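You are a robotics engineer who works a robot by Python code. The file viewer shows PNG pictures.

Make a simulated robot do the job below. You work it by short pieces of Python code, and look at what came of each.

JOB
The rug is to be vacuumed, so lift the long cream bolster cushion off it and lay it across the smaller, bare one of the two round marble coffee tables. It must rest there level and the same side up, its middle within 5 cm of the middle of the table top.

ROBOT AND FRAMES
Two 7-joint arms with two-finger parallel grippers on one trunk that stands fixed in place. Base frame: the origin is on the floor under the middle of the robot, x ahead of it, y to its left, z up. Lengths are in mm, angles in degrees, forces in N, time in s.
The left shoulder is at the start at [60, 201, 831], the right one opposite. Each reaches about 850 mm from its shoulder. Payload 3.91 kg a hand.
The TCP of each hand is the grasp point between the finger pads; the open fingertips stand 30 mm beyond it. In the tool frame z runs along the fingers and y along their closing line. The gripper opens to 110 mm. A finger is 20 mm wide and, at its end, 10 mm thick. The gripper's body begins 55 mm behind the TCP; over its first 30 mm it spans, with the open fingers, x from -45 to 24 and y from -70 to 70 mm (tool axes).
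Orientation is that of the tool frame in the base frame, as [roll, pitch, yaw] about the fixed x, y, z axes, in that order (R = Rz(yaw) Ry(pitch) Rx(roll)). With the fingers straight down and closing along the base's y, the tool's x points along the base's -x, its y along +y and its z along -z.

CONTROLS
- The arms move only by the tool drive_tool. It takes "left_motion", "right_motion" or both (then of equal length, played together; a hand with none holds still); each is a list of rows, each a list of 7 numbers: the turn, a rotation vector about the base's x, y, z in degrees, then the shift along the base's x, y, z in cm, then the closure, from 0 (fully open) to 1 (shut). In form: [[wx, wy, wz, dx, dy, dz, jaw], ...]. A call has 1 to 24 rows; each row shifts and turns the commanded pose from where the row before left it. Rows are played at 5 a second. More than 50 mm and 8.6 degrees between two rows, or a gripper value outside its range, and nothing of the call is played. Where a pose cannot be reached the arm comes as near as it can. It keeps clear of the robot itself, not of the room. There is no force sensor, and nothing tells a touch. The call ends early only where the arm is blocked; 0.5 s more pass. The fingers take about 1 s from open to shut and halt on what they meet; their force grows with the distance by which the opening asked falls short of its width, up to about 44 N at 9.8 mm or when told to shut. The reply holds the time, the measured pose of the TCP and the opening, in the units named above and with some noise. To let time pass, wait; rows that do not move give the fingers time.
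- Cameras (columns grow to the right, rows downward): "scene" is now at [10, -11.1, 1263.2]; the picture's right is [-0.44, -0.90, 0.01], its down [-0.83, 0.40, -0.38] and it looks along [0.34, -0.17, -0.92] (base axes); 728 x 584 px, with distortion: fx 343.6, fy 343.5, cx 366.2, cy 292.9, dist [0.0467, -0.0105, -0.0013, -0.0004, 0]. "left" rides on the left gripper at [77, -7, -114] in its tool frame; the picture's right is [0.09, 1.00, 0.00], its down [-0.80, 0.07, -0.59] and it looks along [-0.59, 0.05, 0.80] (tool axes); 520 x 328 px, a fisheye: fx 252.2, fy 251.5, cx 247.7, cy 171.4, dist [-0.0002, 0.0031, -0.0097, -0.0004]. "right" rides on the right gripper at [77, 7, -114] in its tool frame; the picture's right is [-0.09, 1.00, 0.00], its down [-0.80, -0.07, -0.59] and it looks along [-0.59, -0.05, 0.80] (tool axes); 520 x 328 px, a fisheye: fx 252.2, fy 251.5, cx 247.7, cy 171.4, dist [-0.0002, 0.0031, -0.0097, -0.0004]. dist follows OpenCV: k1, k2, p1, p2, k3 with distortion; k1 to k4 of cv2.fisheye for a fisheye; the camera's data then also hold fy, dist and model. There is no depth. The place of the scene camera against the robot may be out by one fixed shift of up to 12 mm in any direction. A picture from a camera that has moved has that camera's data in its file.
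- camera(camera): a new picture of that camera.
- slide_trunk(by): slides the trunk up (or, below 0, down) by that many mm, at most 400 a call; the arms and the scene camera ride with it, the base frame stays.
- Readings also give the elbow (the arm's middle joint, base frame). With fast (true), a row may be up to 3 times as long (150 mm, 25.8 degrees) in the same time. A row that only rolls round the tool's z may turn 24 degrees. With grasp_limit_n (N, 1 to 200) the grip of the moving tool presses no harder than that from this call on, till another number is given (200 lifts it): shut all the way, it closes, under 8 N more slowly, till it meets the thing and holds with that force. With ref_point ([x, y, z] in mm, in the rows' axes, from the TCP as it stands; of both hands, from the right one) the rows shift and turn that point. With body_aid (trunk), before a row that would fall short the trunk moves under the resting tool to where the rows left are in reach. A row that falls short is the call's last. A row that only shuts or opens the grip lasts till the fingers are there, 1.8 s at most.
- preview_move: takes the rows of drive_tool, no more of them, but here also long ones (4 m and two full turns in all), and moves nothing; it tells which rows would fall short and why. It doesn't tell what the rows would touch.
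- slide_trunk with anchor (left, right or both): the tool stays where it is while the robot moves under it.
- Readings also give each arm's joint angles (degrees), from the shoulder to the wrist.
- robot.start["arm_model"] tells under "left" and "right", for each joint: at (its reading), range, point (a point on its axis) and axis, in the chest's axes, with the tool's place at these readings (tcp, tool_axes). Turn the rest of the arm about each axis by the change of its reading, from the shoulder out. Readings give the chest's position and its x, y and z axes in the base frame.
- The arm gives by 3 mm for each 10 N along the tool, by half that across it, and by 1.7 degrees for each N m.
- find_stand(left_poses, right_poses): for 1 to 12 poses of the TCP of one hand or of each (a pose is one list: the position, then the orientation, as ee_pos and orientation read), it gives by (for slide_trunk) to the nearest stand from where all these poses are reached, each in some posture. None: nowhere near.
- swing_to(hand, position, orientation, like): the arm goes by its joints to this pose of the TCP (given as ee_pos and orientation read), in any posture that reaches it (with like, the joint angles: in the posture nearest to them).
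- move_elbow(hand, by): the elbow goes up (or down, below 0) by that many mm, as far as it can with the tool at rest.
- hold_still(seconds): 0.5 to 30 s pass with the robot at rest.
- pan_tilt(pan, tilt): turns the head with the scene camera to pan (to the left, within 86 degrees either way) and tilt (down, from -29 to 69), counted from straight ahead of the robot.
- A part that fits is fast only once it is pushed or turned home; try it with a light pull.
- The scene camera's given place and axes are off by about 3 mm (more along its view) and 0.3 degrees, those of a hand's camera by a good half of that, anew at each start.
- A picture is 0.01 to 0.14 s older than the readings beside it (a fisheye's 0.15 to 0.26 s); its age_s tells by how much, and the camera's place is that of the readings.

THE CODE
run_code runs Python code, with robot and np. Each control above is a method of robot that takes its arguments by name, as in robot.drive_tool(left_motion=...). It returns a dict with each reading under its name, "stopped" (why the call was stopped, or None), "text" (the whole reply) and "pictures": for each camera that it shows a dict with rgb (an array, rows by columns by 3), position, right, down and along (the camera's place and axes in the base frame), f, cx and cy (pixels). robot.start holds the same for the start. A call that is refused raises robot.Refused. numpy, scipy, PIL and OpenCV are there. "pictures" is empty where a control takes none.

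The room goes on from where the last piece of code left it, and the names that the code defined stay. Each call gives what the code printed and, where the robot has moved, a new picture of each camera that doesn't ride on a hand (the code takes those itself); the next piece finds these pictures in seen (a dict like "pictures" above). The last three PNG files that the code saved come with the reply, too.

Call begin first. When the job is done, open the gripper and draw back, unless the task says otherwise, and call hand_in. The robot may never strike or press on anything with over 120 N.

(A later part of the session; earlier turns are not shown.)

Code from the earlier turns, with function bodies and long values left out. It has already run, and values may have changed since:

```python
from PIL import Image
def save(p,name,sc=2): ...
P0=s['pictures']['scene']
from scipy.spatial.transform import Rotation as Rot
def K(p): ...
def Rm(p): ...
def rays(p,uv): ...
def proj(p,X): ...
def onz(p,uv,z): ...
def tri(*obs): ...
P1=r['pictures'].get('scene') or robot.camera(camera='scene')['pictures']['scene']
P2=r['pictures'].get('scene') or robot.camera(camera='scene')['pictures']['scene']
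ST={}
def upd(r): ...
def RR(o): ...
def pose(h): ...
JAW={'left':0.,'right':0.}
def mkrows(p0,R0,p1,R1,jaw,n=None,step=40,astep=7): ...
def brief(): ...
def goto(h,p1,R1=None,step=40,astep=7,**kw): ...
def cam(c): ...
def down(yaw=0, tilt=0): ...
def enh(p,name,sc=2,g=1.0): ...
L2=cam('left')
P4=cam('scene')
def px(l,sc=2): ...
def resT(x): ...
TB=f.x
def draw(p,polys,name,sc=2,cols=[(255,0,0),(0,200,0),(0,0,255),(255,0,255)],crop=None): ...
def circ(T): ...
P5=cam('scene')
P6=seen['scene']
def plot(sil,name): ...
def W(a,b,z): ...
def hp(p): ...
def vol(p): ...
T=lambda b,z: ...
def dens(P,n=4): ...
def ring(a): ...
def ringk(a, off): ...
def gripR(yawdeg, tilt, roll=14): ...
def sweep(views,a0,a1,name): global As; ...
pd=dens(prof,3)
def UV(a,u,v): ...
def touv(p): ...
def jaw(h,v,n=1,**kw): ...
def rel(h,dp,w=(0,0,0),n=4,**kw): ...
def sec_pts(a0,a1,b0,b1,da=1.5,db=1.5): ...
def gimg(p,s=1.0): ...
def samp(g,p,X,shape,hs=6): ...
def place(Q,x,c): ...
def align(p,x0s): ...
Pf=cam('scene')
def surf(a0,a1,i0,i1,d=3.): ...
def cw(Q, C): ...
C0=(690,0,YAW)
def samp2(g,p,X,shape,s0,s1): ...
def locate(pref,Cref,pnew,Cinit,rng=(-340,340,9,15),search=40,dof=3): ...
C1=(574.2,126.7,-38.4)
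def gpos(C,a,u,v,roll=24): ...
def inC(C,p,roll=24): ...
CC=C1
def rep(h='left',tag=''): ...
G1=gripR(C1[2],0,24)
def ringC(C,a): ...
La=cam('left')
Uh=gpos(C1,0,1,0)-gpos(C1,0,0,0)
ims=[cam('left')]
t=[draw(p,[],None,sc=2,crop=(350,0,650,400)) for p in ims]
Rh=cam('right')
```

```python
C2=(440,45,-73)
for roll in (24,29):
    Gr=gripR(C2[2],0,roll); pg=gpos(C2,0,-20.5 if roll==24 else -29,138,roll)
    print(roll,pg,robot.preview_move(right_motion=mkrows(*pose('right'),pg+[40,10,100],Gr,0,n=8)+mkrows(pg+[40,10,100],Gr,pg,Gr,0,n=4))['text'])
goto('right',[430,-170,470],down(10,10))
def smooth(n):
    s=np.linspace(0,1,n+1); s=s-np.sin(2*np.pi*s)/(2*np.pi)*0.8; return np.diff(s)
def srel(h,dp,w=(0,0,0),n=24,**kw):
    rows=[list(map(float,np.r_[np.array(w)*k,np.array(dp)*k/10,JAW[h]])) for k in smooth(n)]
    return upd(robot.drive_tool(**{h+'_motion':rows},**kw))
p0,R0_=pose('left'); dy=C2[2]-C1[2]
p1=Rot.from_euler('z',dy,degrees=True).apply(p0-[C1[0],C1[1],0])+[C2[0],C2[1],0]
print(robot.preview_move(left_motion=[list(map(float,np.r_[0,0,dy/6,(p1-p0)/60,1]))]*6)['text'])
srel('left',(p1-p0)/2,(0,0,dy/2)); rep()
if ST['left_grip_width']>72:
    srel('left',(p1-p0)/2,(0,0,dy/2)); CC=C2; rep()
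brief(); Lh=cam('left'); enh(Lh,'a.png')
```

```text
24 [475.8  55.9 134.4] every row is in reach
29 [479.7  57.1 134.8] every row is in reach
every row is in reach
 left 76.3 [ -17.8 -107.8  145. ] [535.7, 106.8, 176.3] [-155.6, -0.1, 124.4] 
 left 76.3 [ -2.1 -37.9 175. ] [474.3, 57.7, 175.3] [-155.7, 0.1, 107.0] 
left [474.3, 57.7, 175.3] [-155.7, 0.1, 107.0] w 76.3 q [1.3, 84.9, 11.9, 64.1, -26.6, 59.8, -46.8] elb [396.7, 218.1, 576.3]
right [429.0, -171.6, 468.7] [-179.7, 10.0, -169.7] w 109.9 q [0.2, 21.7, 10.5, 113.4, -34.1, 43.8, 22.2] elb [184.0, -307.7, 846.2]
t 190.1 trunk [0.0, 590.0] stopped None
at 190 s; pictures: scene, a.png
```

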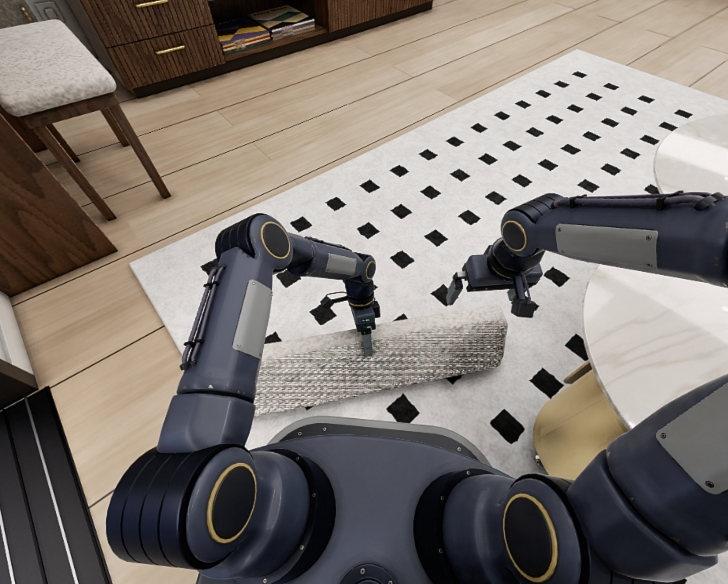

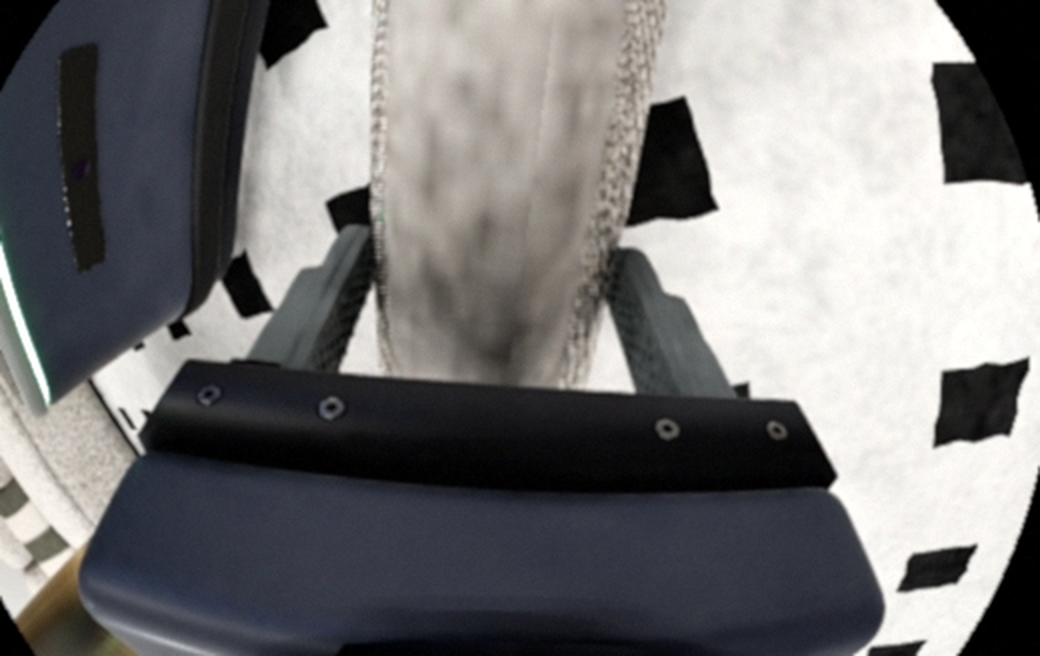

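```python
rel('left',[0,0,-10],n=4); rep()
ims=[cam('left')]
for F in (33,26,21):
    jaw('left',1.0,2,grasp_limit_n=F); upd(robot.hold_still(seconds=1.5)); rep(tag=str(F)); ims.append(cam('left'))
    if ST['left_grip_width']<73: break
Rh=cam('right'); draw(Rh,[ringC(C2,a) for a in(-365,0,365)],'b.png')
jaw('left',1.0,2,grasp_limit_n=200); rep(); ims.append(cam('left'))
t=[draw(p,[],None,sc=2,crop=(360,0,660,400)) for p in ims]
Image.fromarray(np.hstack(t)).save('a.png')
```

```text
left 76.3 [ -1.8 -34.4 166. ] [474.0, 57.3, 165.6] [-155.6, 0.0, 107.0] 
33 left 76.3 [ -1.7 -34.3 166.1] [474.2, 57.2, 165.7] [-155.7, 0.0, 107.0] 
26 left 77.9 [ -1.6 -34.2 166.4] [474.4, 57.2, 165.9] [-155.7, 0.1, 107.1] 
21 left 78.6 [ -0.5 -33.3 166.4] [475.5, 56.4, 165.5] [-156.0, 0.0, 106.9] 
 left 0.1 [ -0.2 -34.9 177.2] [478.4, 57.0, 176.1] [-155.0, 0.5, 107.0]
at 199 s; pictures: scene, b.png, a.png
```

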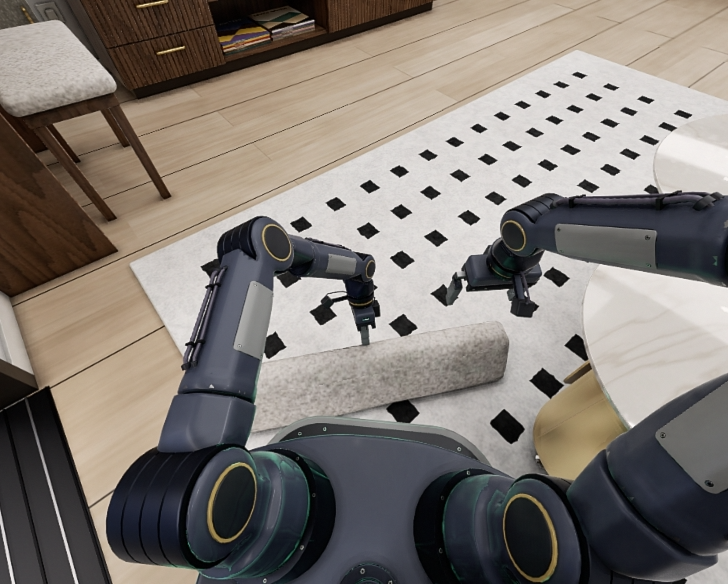

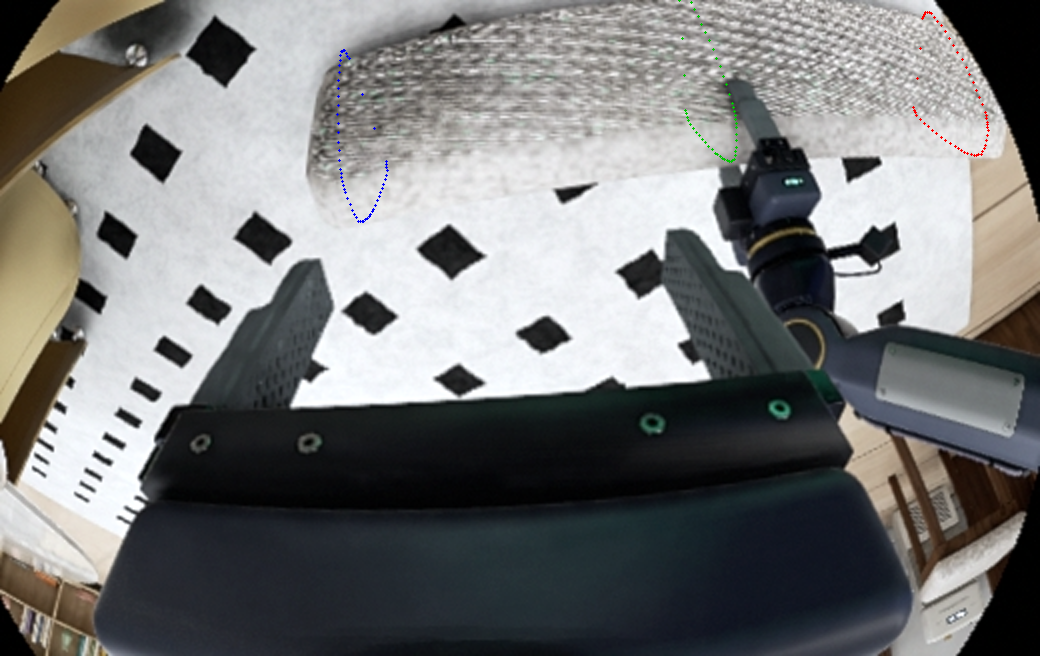

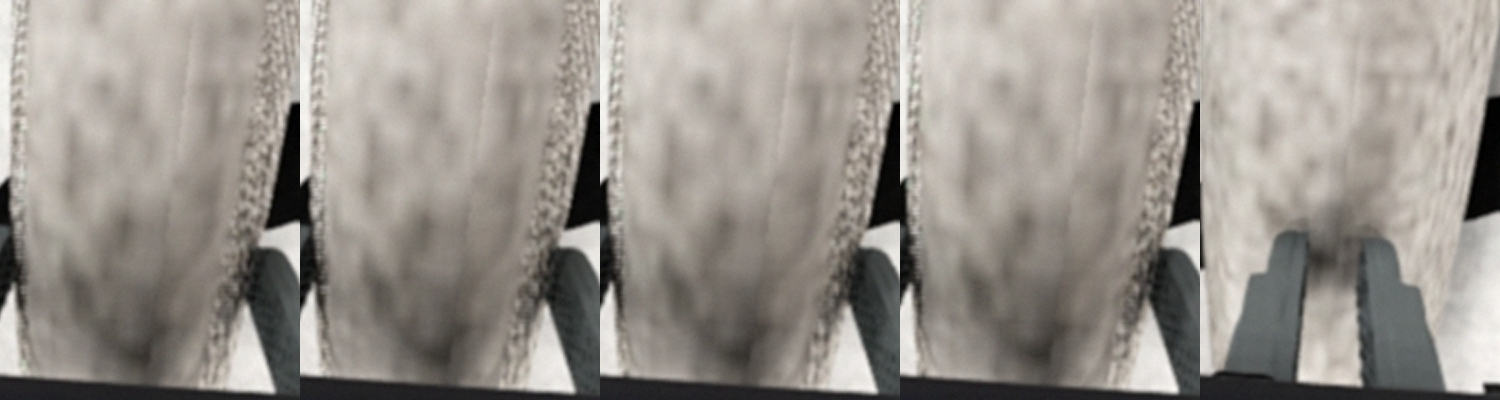

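```python
p,R_=pose('left'); rel('left',-80*R_.as_matrix()[:,2],n=6); rep()
jaw('left',0.0,1); upd(robot.hold_still(seconds=0.5))
Lf=cam('left'); Rf2=cam('right'); Pf2=cam('scene')
res=locate(P6,C0,Pf2,(420,40,-73),rng=(-150,340,11,15)); print(res)
C2=tuple(res[1]); CC=C2
draw(Rf2,[ringC(C2,a) for a in(-365,0,365)],'b.png'); draw(Lf,[ringC(C2,a) for a in(0,100)],'a.png'); brief()
```

```text
left 0.1 [ -3.8 -31.1 245.6] [507.3, 69.5, 237.0] [-155.8, 0.2, 106.8] 
(0.94, array([423.1,  40.8, -72.6]))
left [507.7, 69.5, 237.3] [-155.6, -0.2, 106.8] w 109.9 q [0.3, 79.7, 13.2, 60.1, -24.7, 69.1, -48.8] elb [393.4, 224.5, 610.1]
right [428.0, -171.8, 470.0] [-179.7, 10.0, -169.7] w 109.9 q [0.2, 21.6, 10.5, 113.5, -34.0, 43.9, 22.2] elb [185.2, -309.7, 849.5]
t 203.2 trunk [0.0, 590.0] stopped None
at 203 s; pictures: scene, b.png, a.png
```

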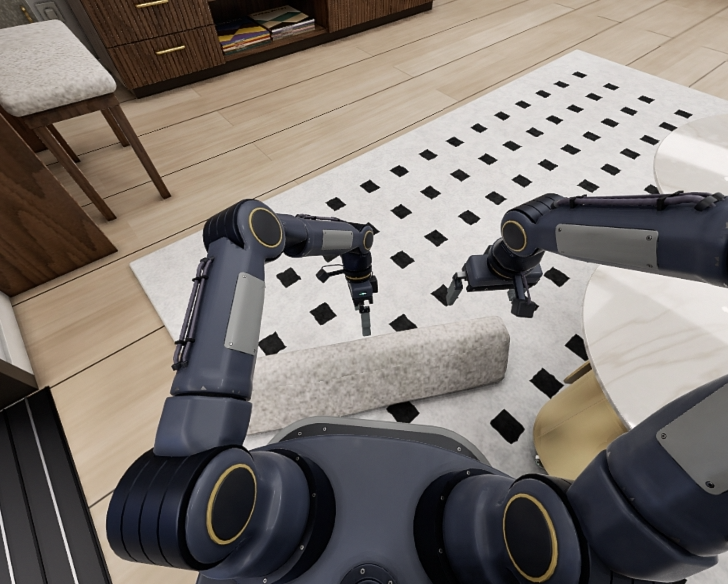

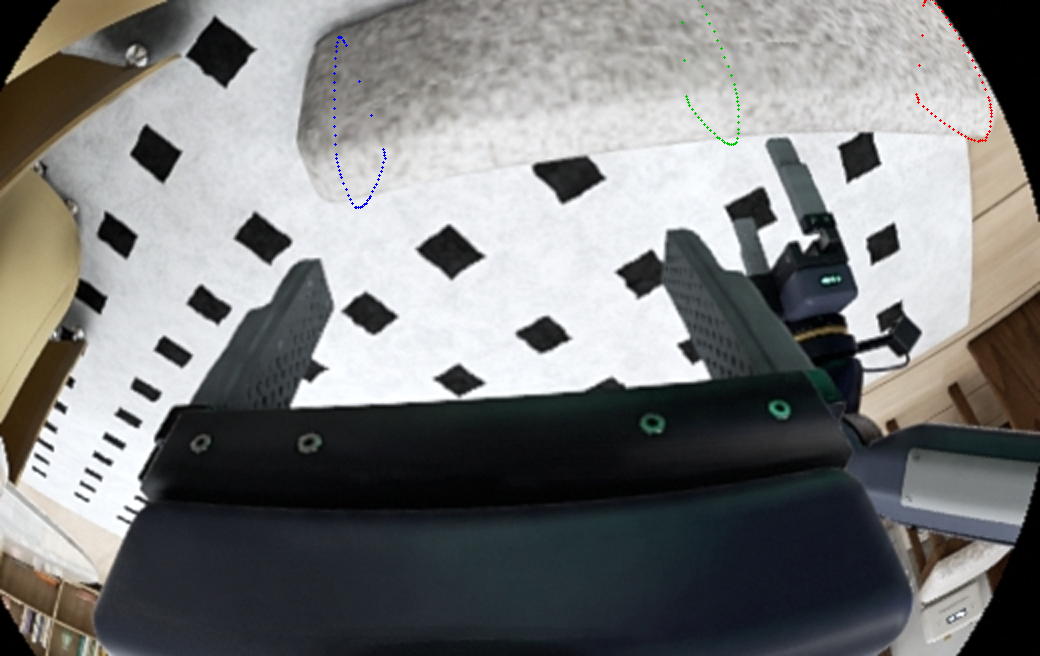

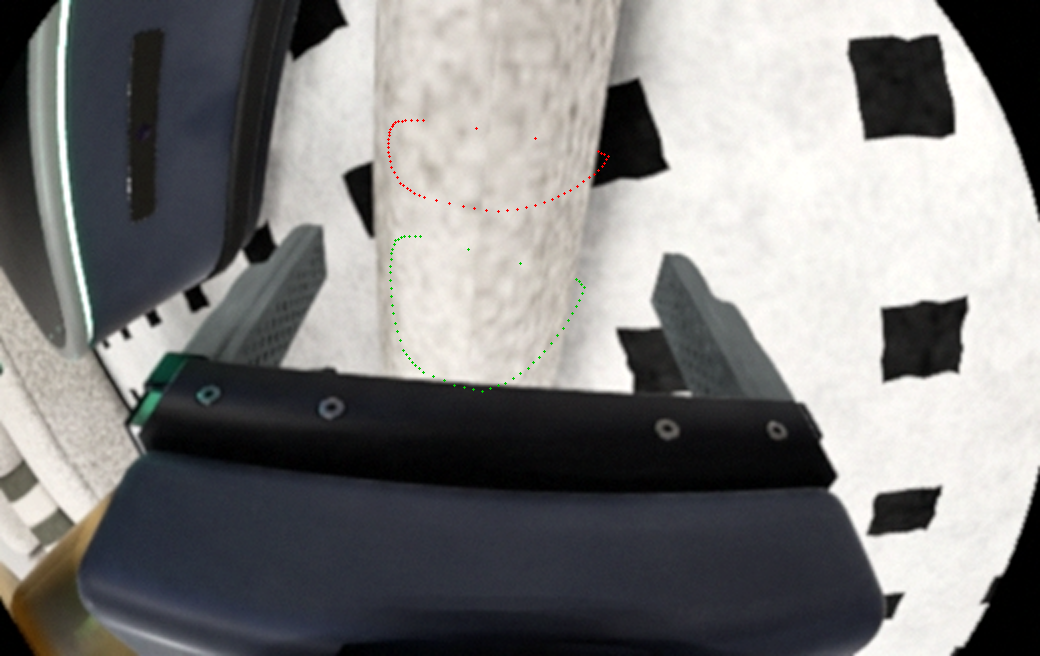

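```python
C2=(417.5,39.,-72.6); CC=C2
goto('left',[520,200,330],gripR(-73,0,10))
goto('left',[470,400,300],down(-85,30))
G2=gripR(C2[2],0,25)
print(robot.preview_move(right_motion=mkrows(*pose('right'),gpos(C2,0,-22,260,25),G2,0,n=8)+mkrows(gpos(C2,0,-22,260,25),G2,gpos(C2,0,-22,130,25),G2,0,n=4))['text'])
goto('right',gpos(C2,0,-22,260,25),G2,step=30); goto('right',gpos(C2,0,-22,185,25),G2,step=20); upd(robot.hold_still(seconds=0.5)); brief()
Ra=cam('right'); draw(Ra,[ringC(C2,a) for a in(0,100)],'a.png'); Lw=cam('left'); draw(Lw,[ringC(C2,a) for a in(-365,0,365)],'b.png')
```

```text
every row is in reach
left [472.3, 398.5, 297.8] [179.9, 30.0, 95.1] w 109.9 q [54.5, 54.4, 30.7, 77.3, -19.0, 57.4, -108.7] elb [217.9, 479.3, 661.9]
right [473.3, 55.5, 175.7] [-155.6, -0.3, 107.4] w 109.9 q [-21.1, 97.4, -0.4, 43.0, -14.0, 73.0, 106.0] elb [372.0, -73.2, 550.8]
t 211.9 trunk [0.0, 590.0] stopped None
at 212 s; pictures: scene, a.png, b.png
```

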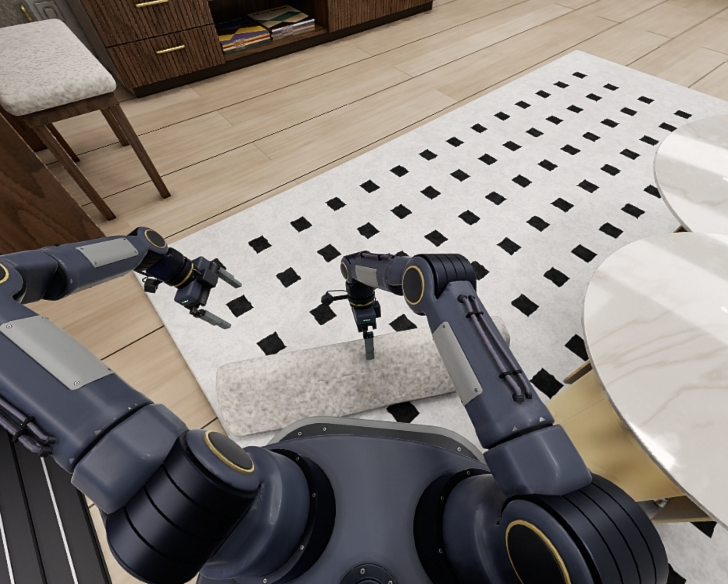

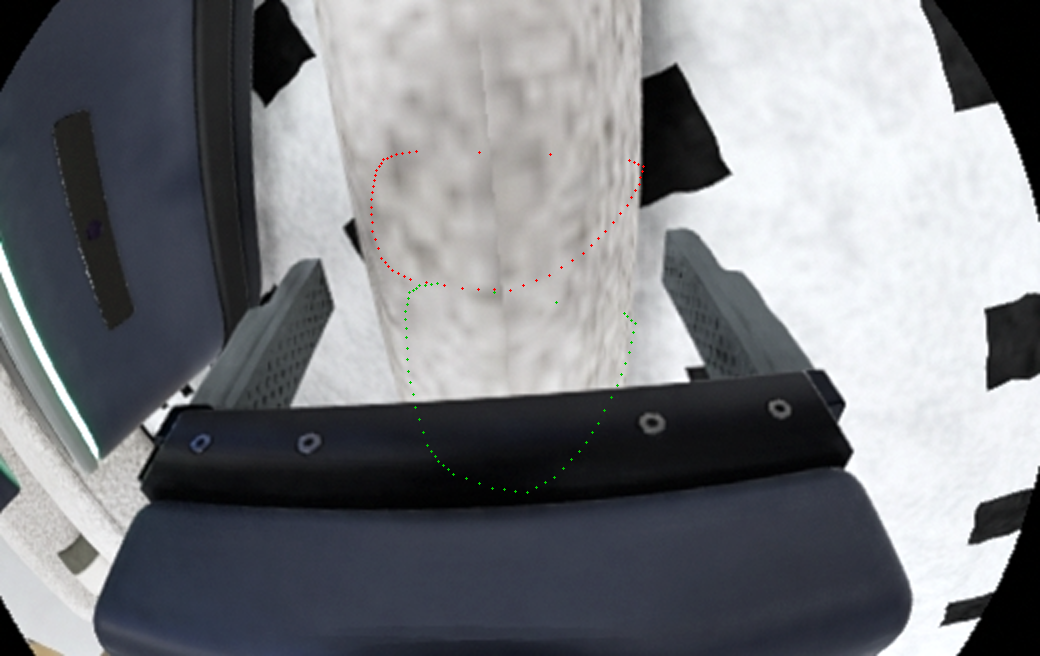

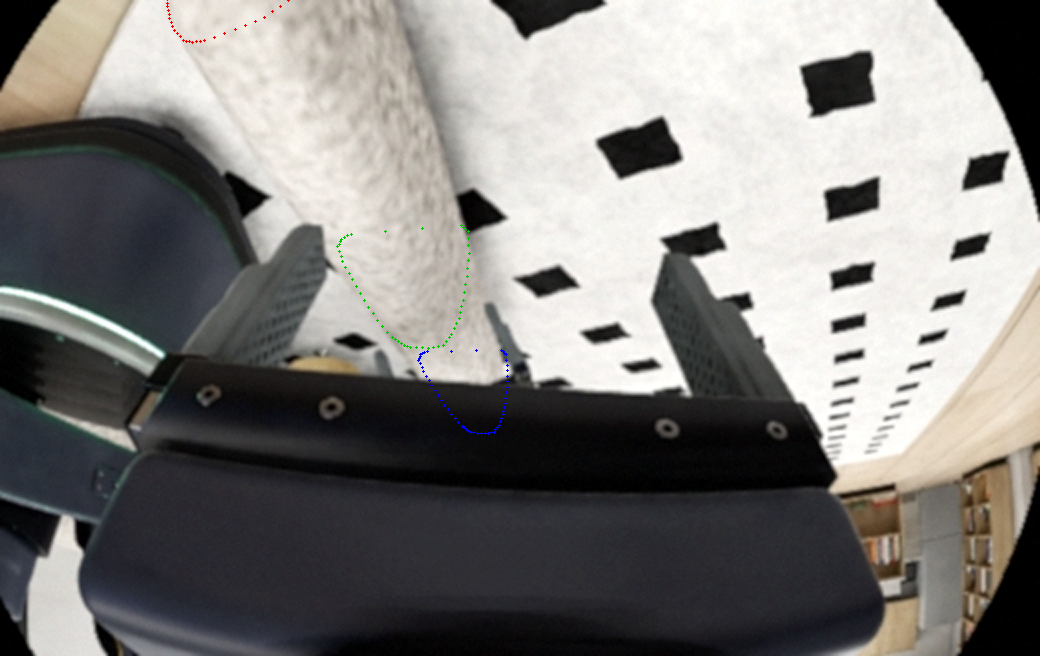

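```python
goto('left',cw([(-250,30,225)],C2)[0],gripR(C2[2],48,0),step=25)
goto('right',gpos(C2,0,-22,150,25),G2,step=12)
goto('right',gpos(C2,0,-22,131,25),G2,step=6); upd(robot.hold_still(seconds=0.5))
def rep(h='right',tag=''): print(tag,h,ST[h+'_grip_width'],inC(CC,ST[h+'_ee_pos'],25),ST[h+'_ee_pos'],ST[h+'_orientation'],ST['stopped'] or '')
rep(tag='open'); li=[cam('left')]; ri=[cam('right')]
jaw('right',1.0,2,grasp_limit_n=12); upd(robot.hold_still(seconds=1.0)); rep(tag='12N')
jaw('right',1.0,2,grasp_limit_n=24); upd(robot.hold_still(seconds=1.0)); rep(tag='24N'); li.append(cam('left')); ri.append(cam('right'))
for i in range(2):
    rel('right',[0,0,9],n=5); rep(tag='lift'); li.append(cam('left')); ri.append(cam('right'))
Image.fromarray(np.hstack([draw(p,[],None,sc=4,crop=(800,350,1175,780)) for p in li])).save('a.png')
Image.fromarray(np.hstack([draw(p,[],None,sc=2,crop=(300,0,675,400)) for p in ri])).save('b.png')
```

```text
open right 109.9 [  0.5 -21.2 133.2] [453.1, 49.6, 129.7] [-154.6, -0.2, 107.3] 
12N right 100.5 [ -0.4 -19.6 134. ] [454.5, 51.0, 129.7] [-154.3, -0.4, 107.3] 
24N right 87.4 [  0.1 -19.5 132.9] [454.3, 50.4, 128.7] [-154.7, -0.1, 107.2] 
lift right 85.9 [ -0.3 -25.5 137.3] [450.7, 49.7, 135.2] [-154.5, 0.2, 107.2] 
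lift right 80.9 [ -0.3 -28.2 144.7] [451.4, 49.9, 143.0] [-155.4, -0.3, 107.4]
at 224 s; pictures: scene, a.png, b.png
```

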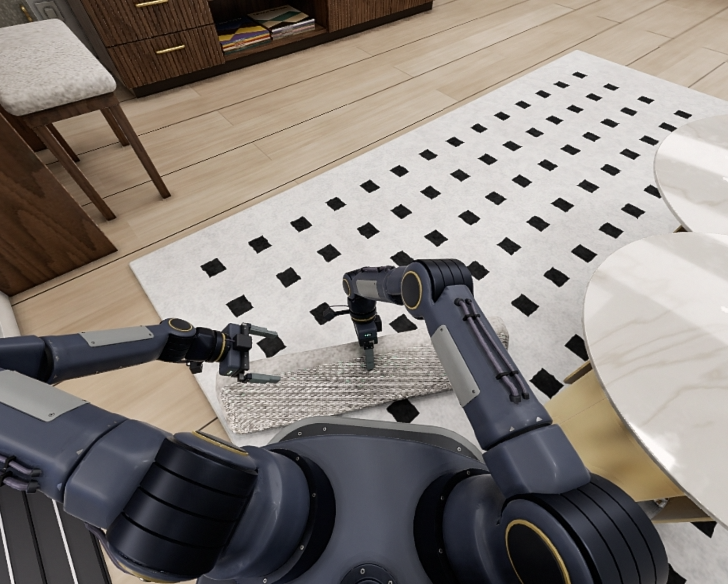

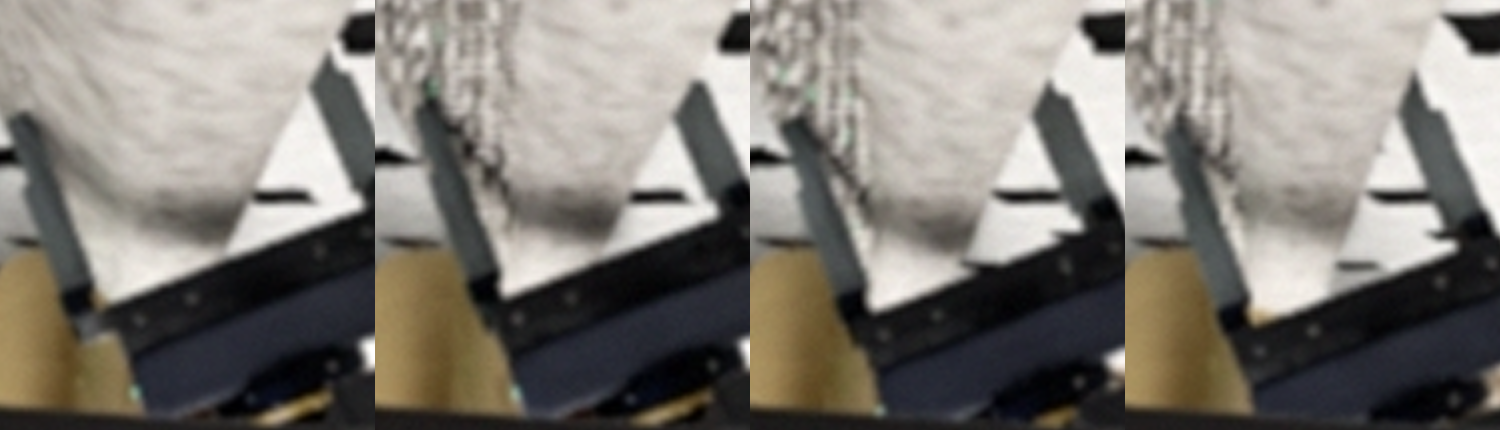

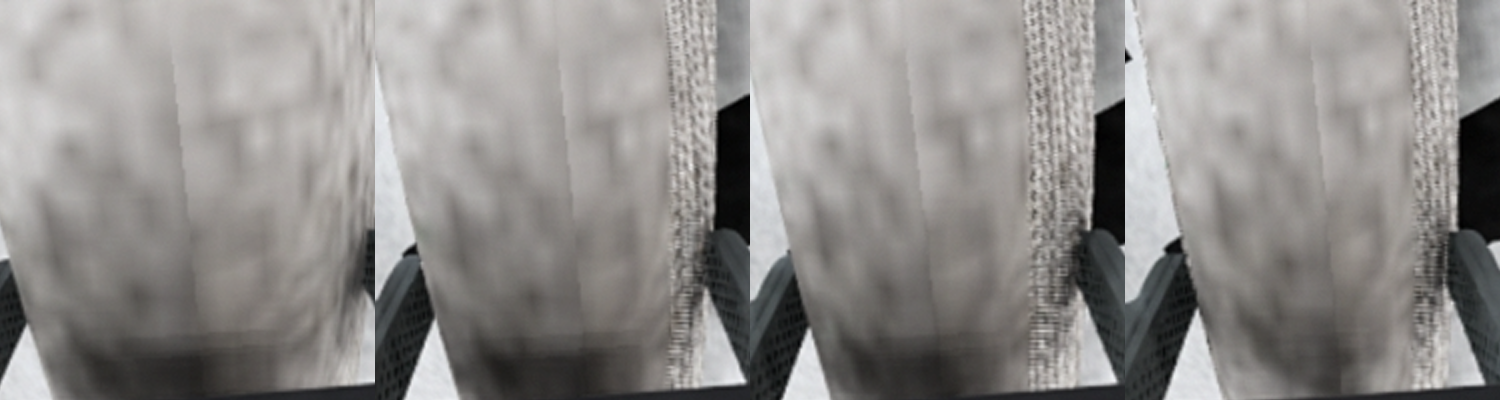

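```python
li=[];ri=[]
for i in range(4):
    rel('right',[0,0,7],n=5); rep(tag='lift'); li.append(cam('left')); ri.append(cam('right'))
    if ST['right_grip_width']<66: break
Image.fromarray(np.hstack([draw(p,[],None,sc=4,crop=(800,350,1175,780)) for p in li])).save('a.png')
Image.fromarray(np.hstack([draw(p,[],None,sc=2,crop=(300,0,675,400)) for p in ri])).save('b.png')
```

```text
lift right 80.4 [ -1.8 -32.5 153.8] [450.9, 51.4, 153.1] [-154.8, -0.2, 107.3] 
lift right 80.4 [ -1.1 -34.6 160. ] [451.8, 50.9, 159.6] [-154.8, -0.2, 107.3] 
lift right 80.4 [  0.1 -37.3 165.7] [452.1, 49.7, 165.9] [-154.8, -0.2, 107.3] 
lift right 80.4 [ -0.3 -39.9 172.7] [452.6, 50.3, 173.4] [-154.8, -0.2, 107.3]
at 230 s; pictures: scene, a.png, b.png
```

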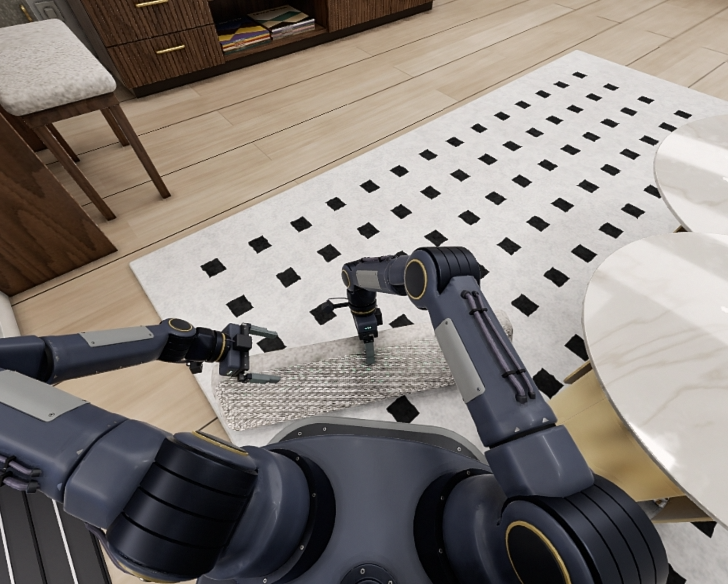

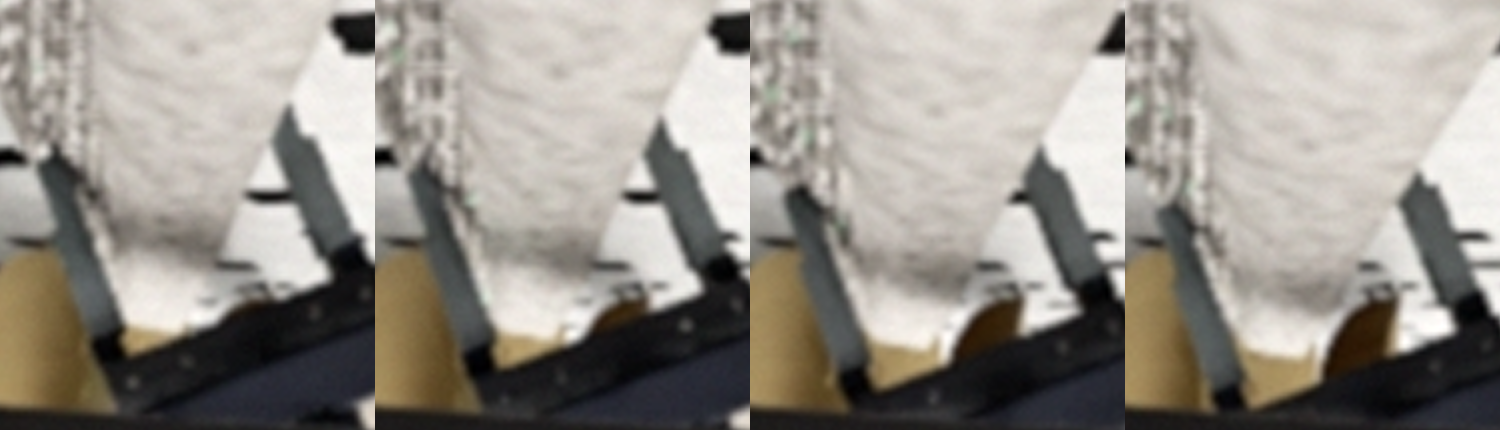

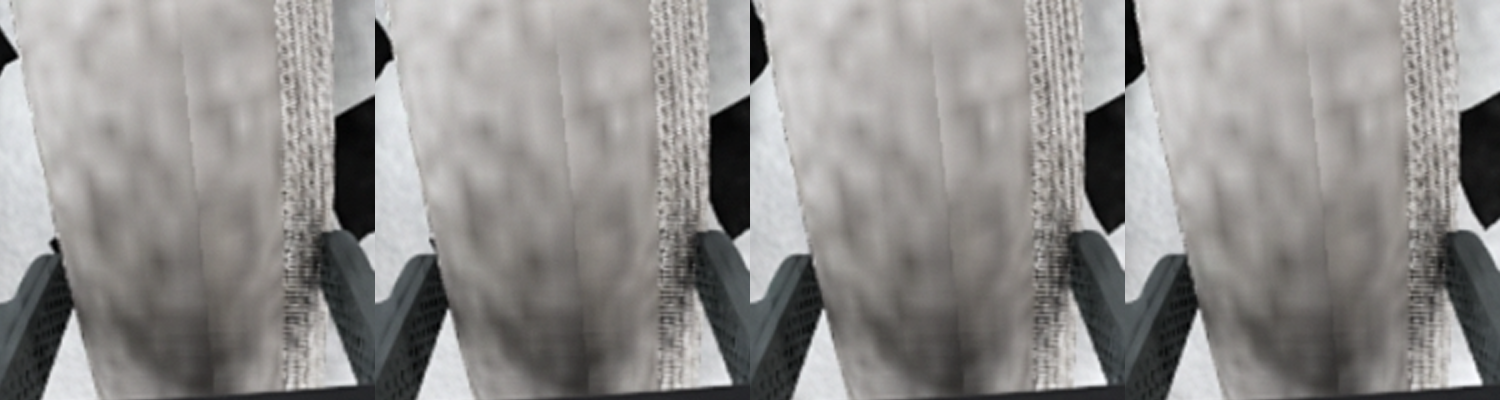

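```python
goto('left',cw([(-330,60,330)],C2)[0],gripR(C2[2],40,0),step=25)
goto('left',[420,560,380],down(-90,25))
rel('right',[0,0,-12],n=4); rep(); ri=[cam('right')]
yw=np.radians(C2[2]); A2=np.array([np.cos(yw),np.sin(yw),0]); B2=np.array([-np.sin(yw),np.cos(yw),0])
def rows_(L): return [list(map(float,np.r_[0,0,0,np.array(d)/10,1])) for d in L]
Z=np.array([0,0,1.])
for nm,d in (('z',Z*15),('b',B2*15),('a',-A2*15)):
    upd(robot.drive_tool(right_motion=rows_([d,0*d,-d,0*d,d,0*d,-d]))); rep(tag=nm)
    if ST['right_grip_width']<70: break
ri.append(cam('right'))
if ST['right_grip_width']>70:
    upd(robot.slide_trunk(by=20)); rep(tag='trunk up'); ri.append(cam('right'))
Image.fromarray(np.hstack([draw(p,[],None,sc=2,crop=(300,0,675,400)) for p in ri])).save('b.png')
Lw=cam('left'); enh(Lw,'a.png'); brief()
```

```text
right 80.2 [ -0.6 -35.1 161.7] [452.2, 50.5, 161.4] [-154.8, -0.1, 107.3] 
z right 79.9 [ -0.1 -35.1 161.2] [452.1, 50.0, 160.9] [-154.8, -0.3, 107.3] 
b right 79.8 [ -2.7 -36.2 163. ] [451.1, 52.4, 163.0] [-154.8, -0.3, 107.3] 
a right 79.9 [ -0.2 -35.4 163.2] [452.7, 50.2, 162.9] [-154.8, -0.1, 107.5] 
trunk up right 79.9 [  0.2 -42.8 179.5] [452.9, 49.9, 180.8] [-154.8, -0.1, 107.5] 
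left [419.6, 559.8, 398.3] [-179.9, 25.1, 90.1] w 109.9 q [64.4, 50.6, 35.9, 57.4, -24.3, 82.2, -124.4] elb [170.3, 497.2, 697.1]
right [452.9, 49.9, 180.8] [-154.8, -0.1, 107.5] w 79.9 q [-20.8, 97.2, -0.4, 48.2, -14.6, 68.7, 107.0] elb [371.0, -73.4, 578.7]
t 241.3 trunk [-20.0, 570.0] stopped None
at 241 s; pictures: scene, b.png, a.png
```

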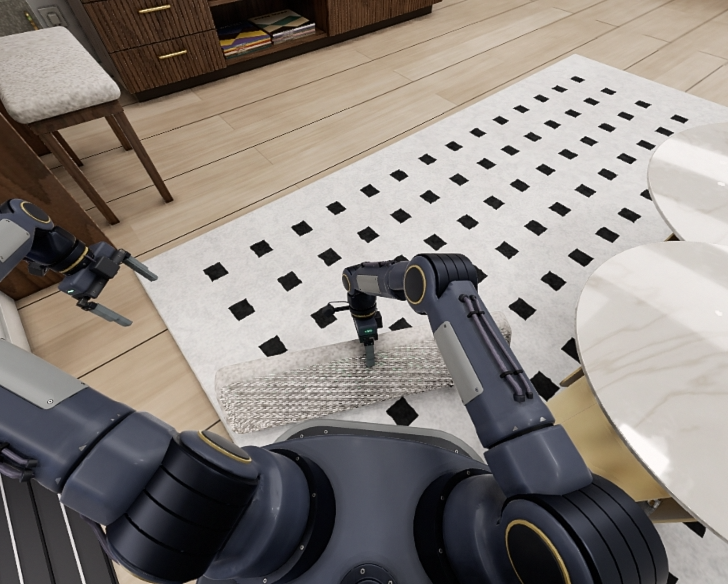

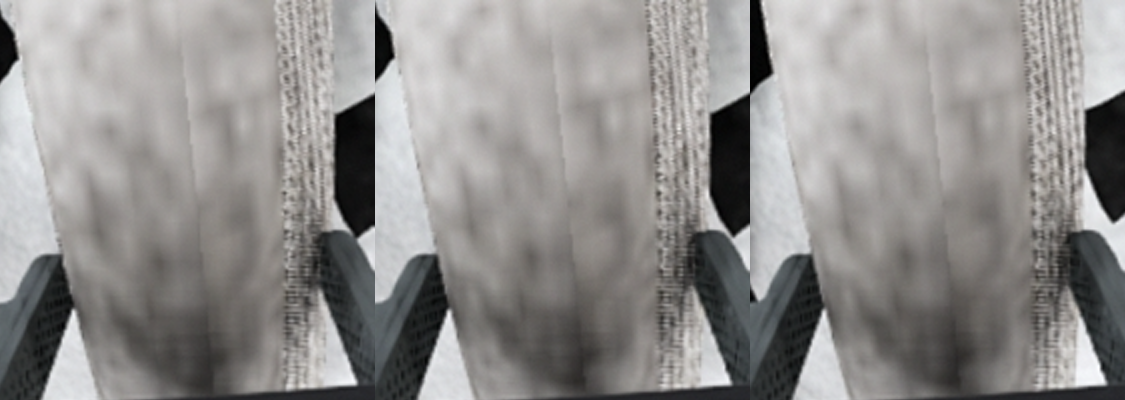

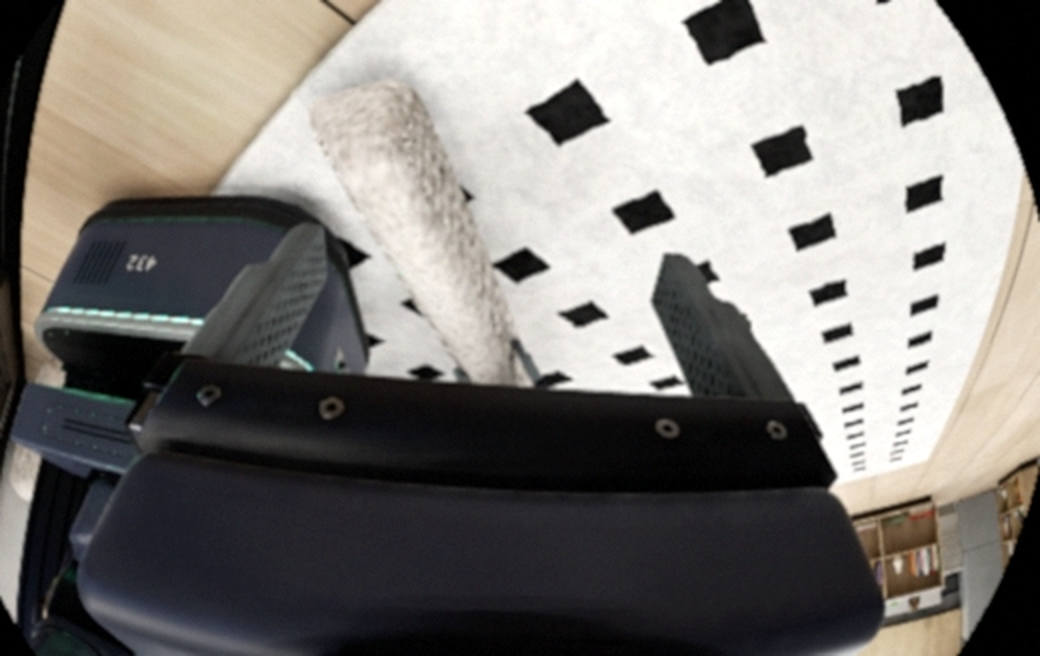

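```python
goto('left',[450,600,520],down(-90,25))
rel('right',[0,0,-18],n=6); rep()
for nm,d in (('z',Z*15),('b',B2*15),('z',Z*15)):
    upd(robot.drive_tool(right_motion=rows_([d,0*d,-d,0*d,d,0*d,-d]))); rep(tag=nm)
    if ST['right_grip_width']<70: break
upd(robot.hold_still(seconds=8)); rep(tag='8 s')
Rc0=cam('right')
Image.fromarray(np.hstack([draw(p,[],None,sc=2,crop=(300,0,675,400)) for p in ri+[Rc0]])).save('b.png')
def tcp_for(C,z): 
    return np.r_[cw([(0,48,0)],C)[0][:2],z]
print('tcp b offset',Rot.from_euler('z',-C2[2],degrees=True).apply(np.array(ST['right_ee_pos'])-[C2[0],C2[1],0]))
```

```text
right 79.8 [ -1.5 -36.8 164.8] [451.7, 51.3, 164.9] [-154.8, -0.1, 107.5] 
z right 79.8 [ -0.1 -36.4 163.7] [452.0, 49.9, 163.7] [-154.8, -0.1, 107.5] 
b right 79.8 [ -1.3 -37.6 163.2] [450.4, 50.7, 163.8] [-154.8, -0.1, 107.5] 
z right 79.8 [  0.2 -36.8 162.7] [451.3, 49.4, 163.0] [-154.8, -0.2, 107.5] 
8 s right 79.8 [  0.3 -37.  162.9] [451.3, 49.3, 163.3] [-154.8, -0.1, 107.5] 
tcp b offset [  0.3  35.3 163.3]
at 259 s; pictures: scene, b.png
```

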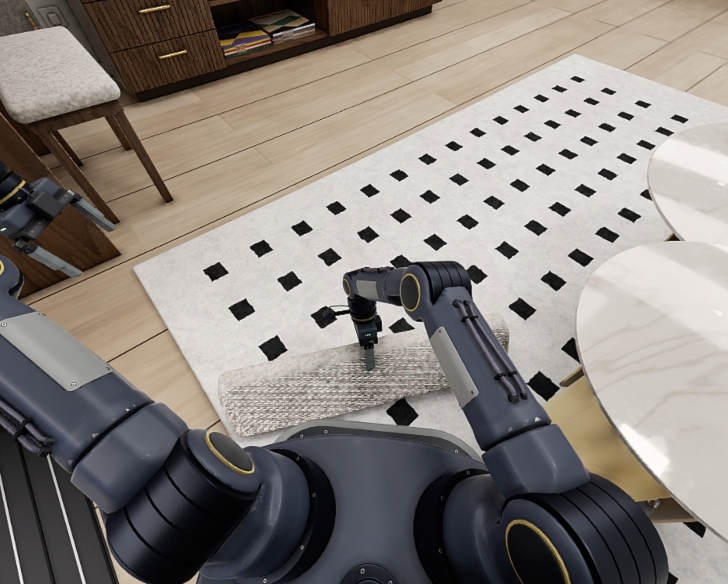

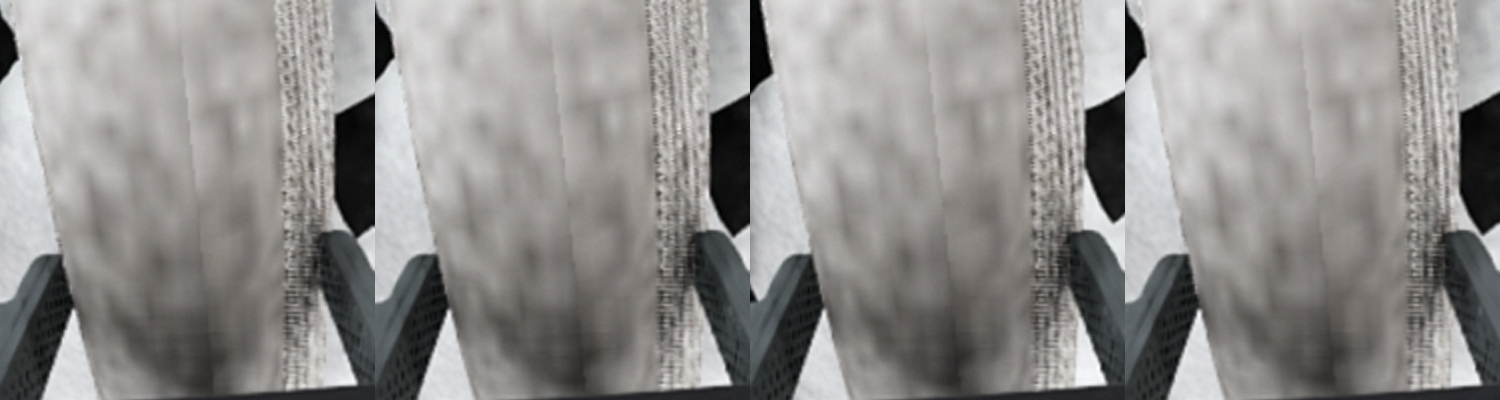

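```python
def tcp_for(C,z): return np.r_[cw([(0,35,0)],C)[0][:2],z]
def carry(C,z,n=24,preview=False):
    p0,R0_=pose('right'); p1=tcp_for(C,z); dy=C[2]-CC[2]
    if preview:
        return robot.preview_move(right_motion=[list(map(float,np.r_[0,0,dy/8,(p1-p0)/80,1]))]*8)['text']
    return srel('right',p1-p0,(0,0,dy),n=n)
C3=(450,72,-66)
print(carry(C3,225,preview=True)); carry(C3,225,n=16); CC=C3; rep(); brief()
Pg=cam('scene')
dz=225-143
draw(Pg,[np.vstack([ringC(C3+(dz,),a) for a in(-365,0,365)]),circ([TB[0],TB[1],dz+20,TB[3]]),circ(TB)],'a.png')
Lw=cam('left'); draw(Lw,[np.vstack([ringC(C3+(dz,),a) for a in(-365,0,365)])],'b.png')
```

```text
every row is in reach
 right 79.8 [  0.3 -61.5 219.5] [483.9, 86.8, 224.9] [-154.8, -0.3, 113.8] 
left [451.2, 599.9, 521.2] [-180.0, 25.1, 89.7] w 109.9 q [53.1, 52.8, 34.5, 26.0, -24.8, 107.9, -127.5] elb [221.8, 472.2, 694.4]
right [483.9, 86.8, 224.9] [-154.8, -0.3, 113.8] w 79.8 q [-25.2, 100.3, -0.7, 32.9, -13.4, 81.9, 101.5] elb [360.8, -46.0, 570.5]
t 262.4 trunk [-20.0, 570.0] stopped None
at 262 s; pictures: scene, a.png, b.png
```

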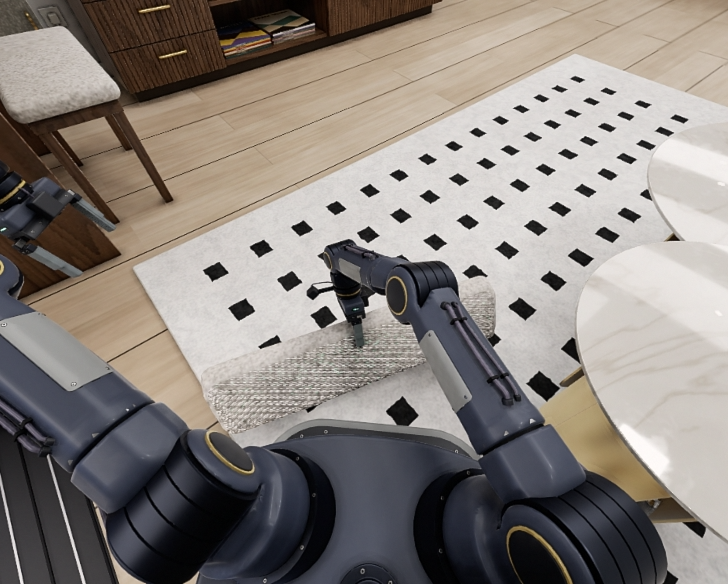

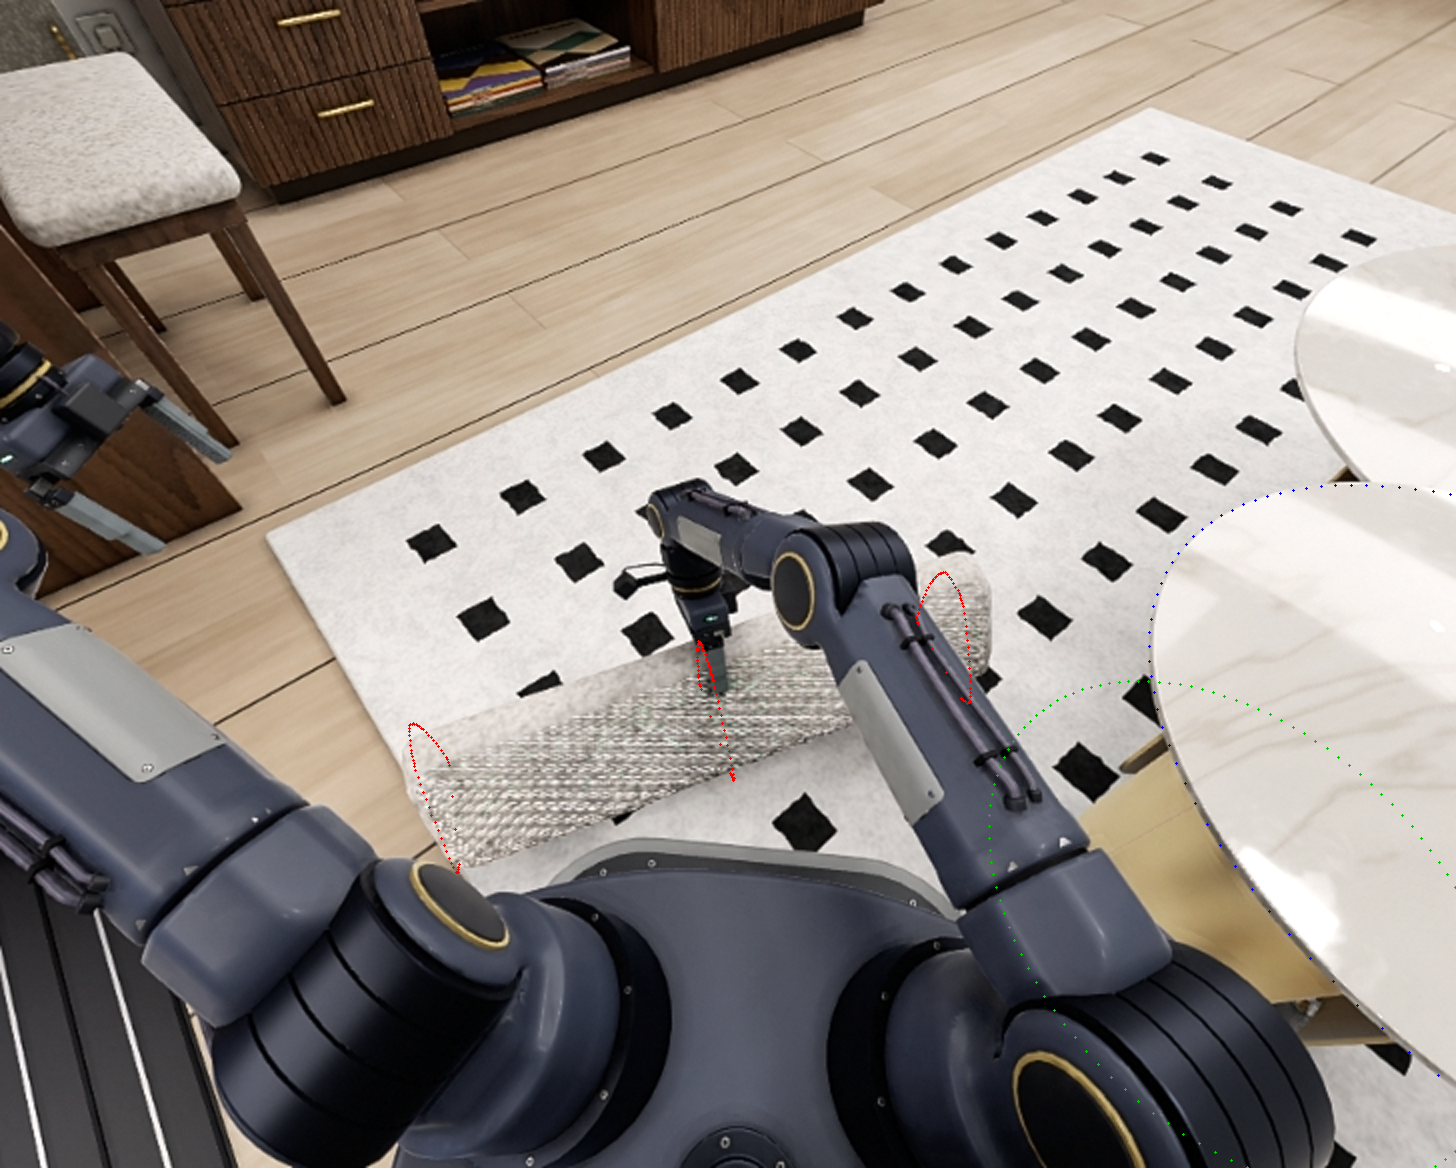

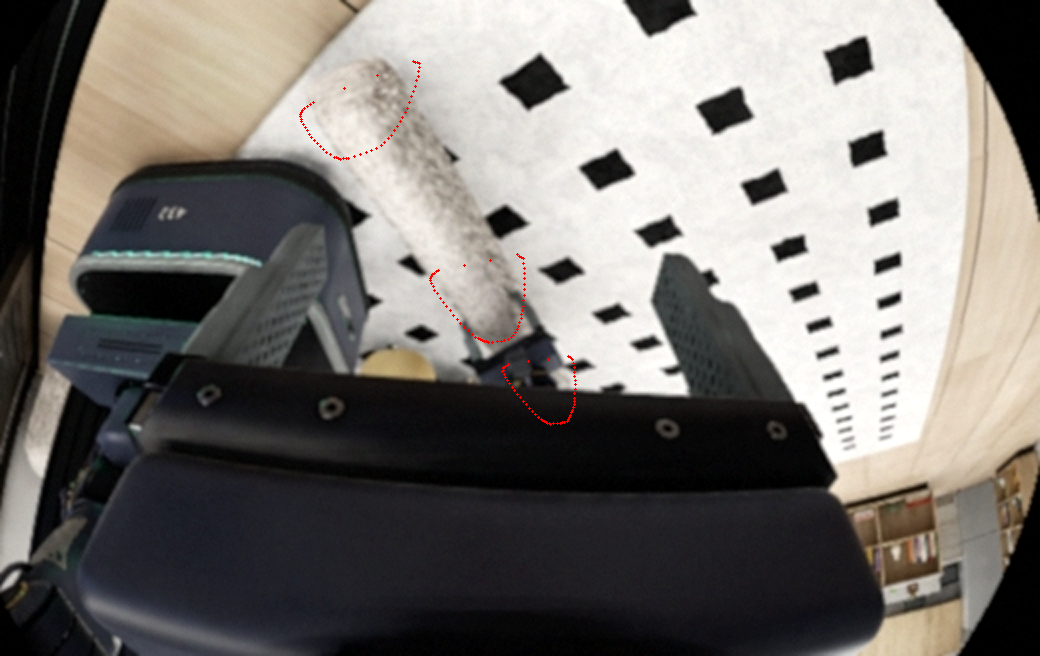

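```python
for by in (80,140,160):
    t0=ST['clock']; upd(robot.slide_trunk(by=by)); rep(tag='%d in %.1fs'%(by,ST['clock']-t0))
    if ST['right_grip_width']<78: break
brief()
Rc=cam('right'); Image.fromarray(np.hstack([draw(p,[],None,sc=2,crop=(300,0,675,400)) for p in [Rc0,Rc]])).save('b.png')
```

```text
80 in 1.5s right 79.8 [  0.5 -96.8 292.4] [483.0, 86.1, 305.9] [-154.8, -0.3, 113.8] 
140 in 2.1s right 79.8 [   0.2 -155.2  418.5] [483.2, 86.6, 444.9] [-154.8, -0.2, 114.3] 
160 in 2.4s right 79.8 [  -0.6 -223.5  562.8] [482.0, 86.9, 604.5] [-154.8, -0.2, 114.3] 
left [449.9, 601.0, 901.2] [179.9, 25.1, 89.7] w 109.9 q [53.1, 52.5, 36.1, 27.2, -25.7, 107.4, -126.3] elb [218.7, 475.0, 1076.8]
right [482.0, 86.9, 604.5] [-154.8, -0.2, 114.3] w 79.8 q [-24.1, 100.2, 1.4, 32.8, -16.4, 82.2, 101.4] elb [365.5, -52.4, 948.7]
t 268.4 trunk [-400.0, 190.0] stopped None
at 268 s; pictures: scene, b.png
```

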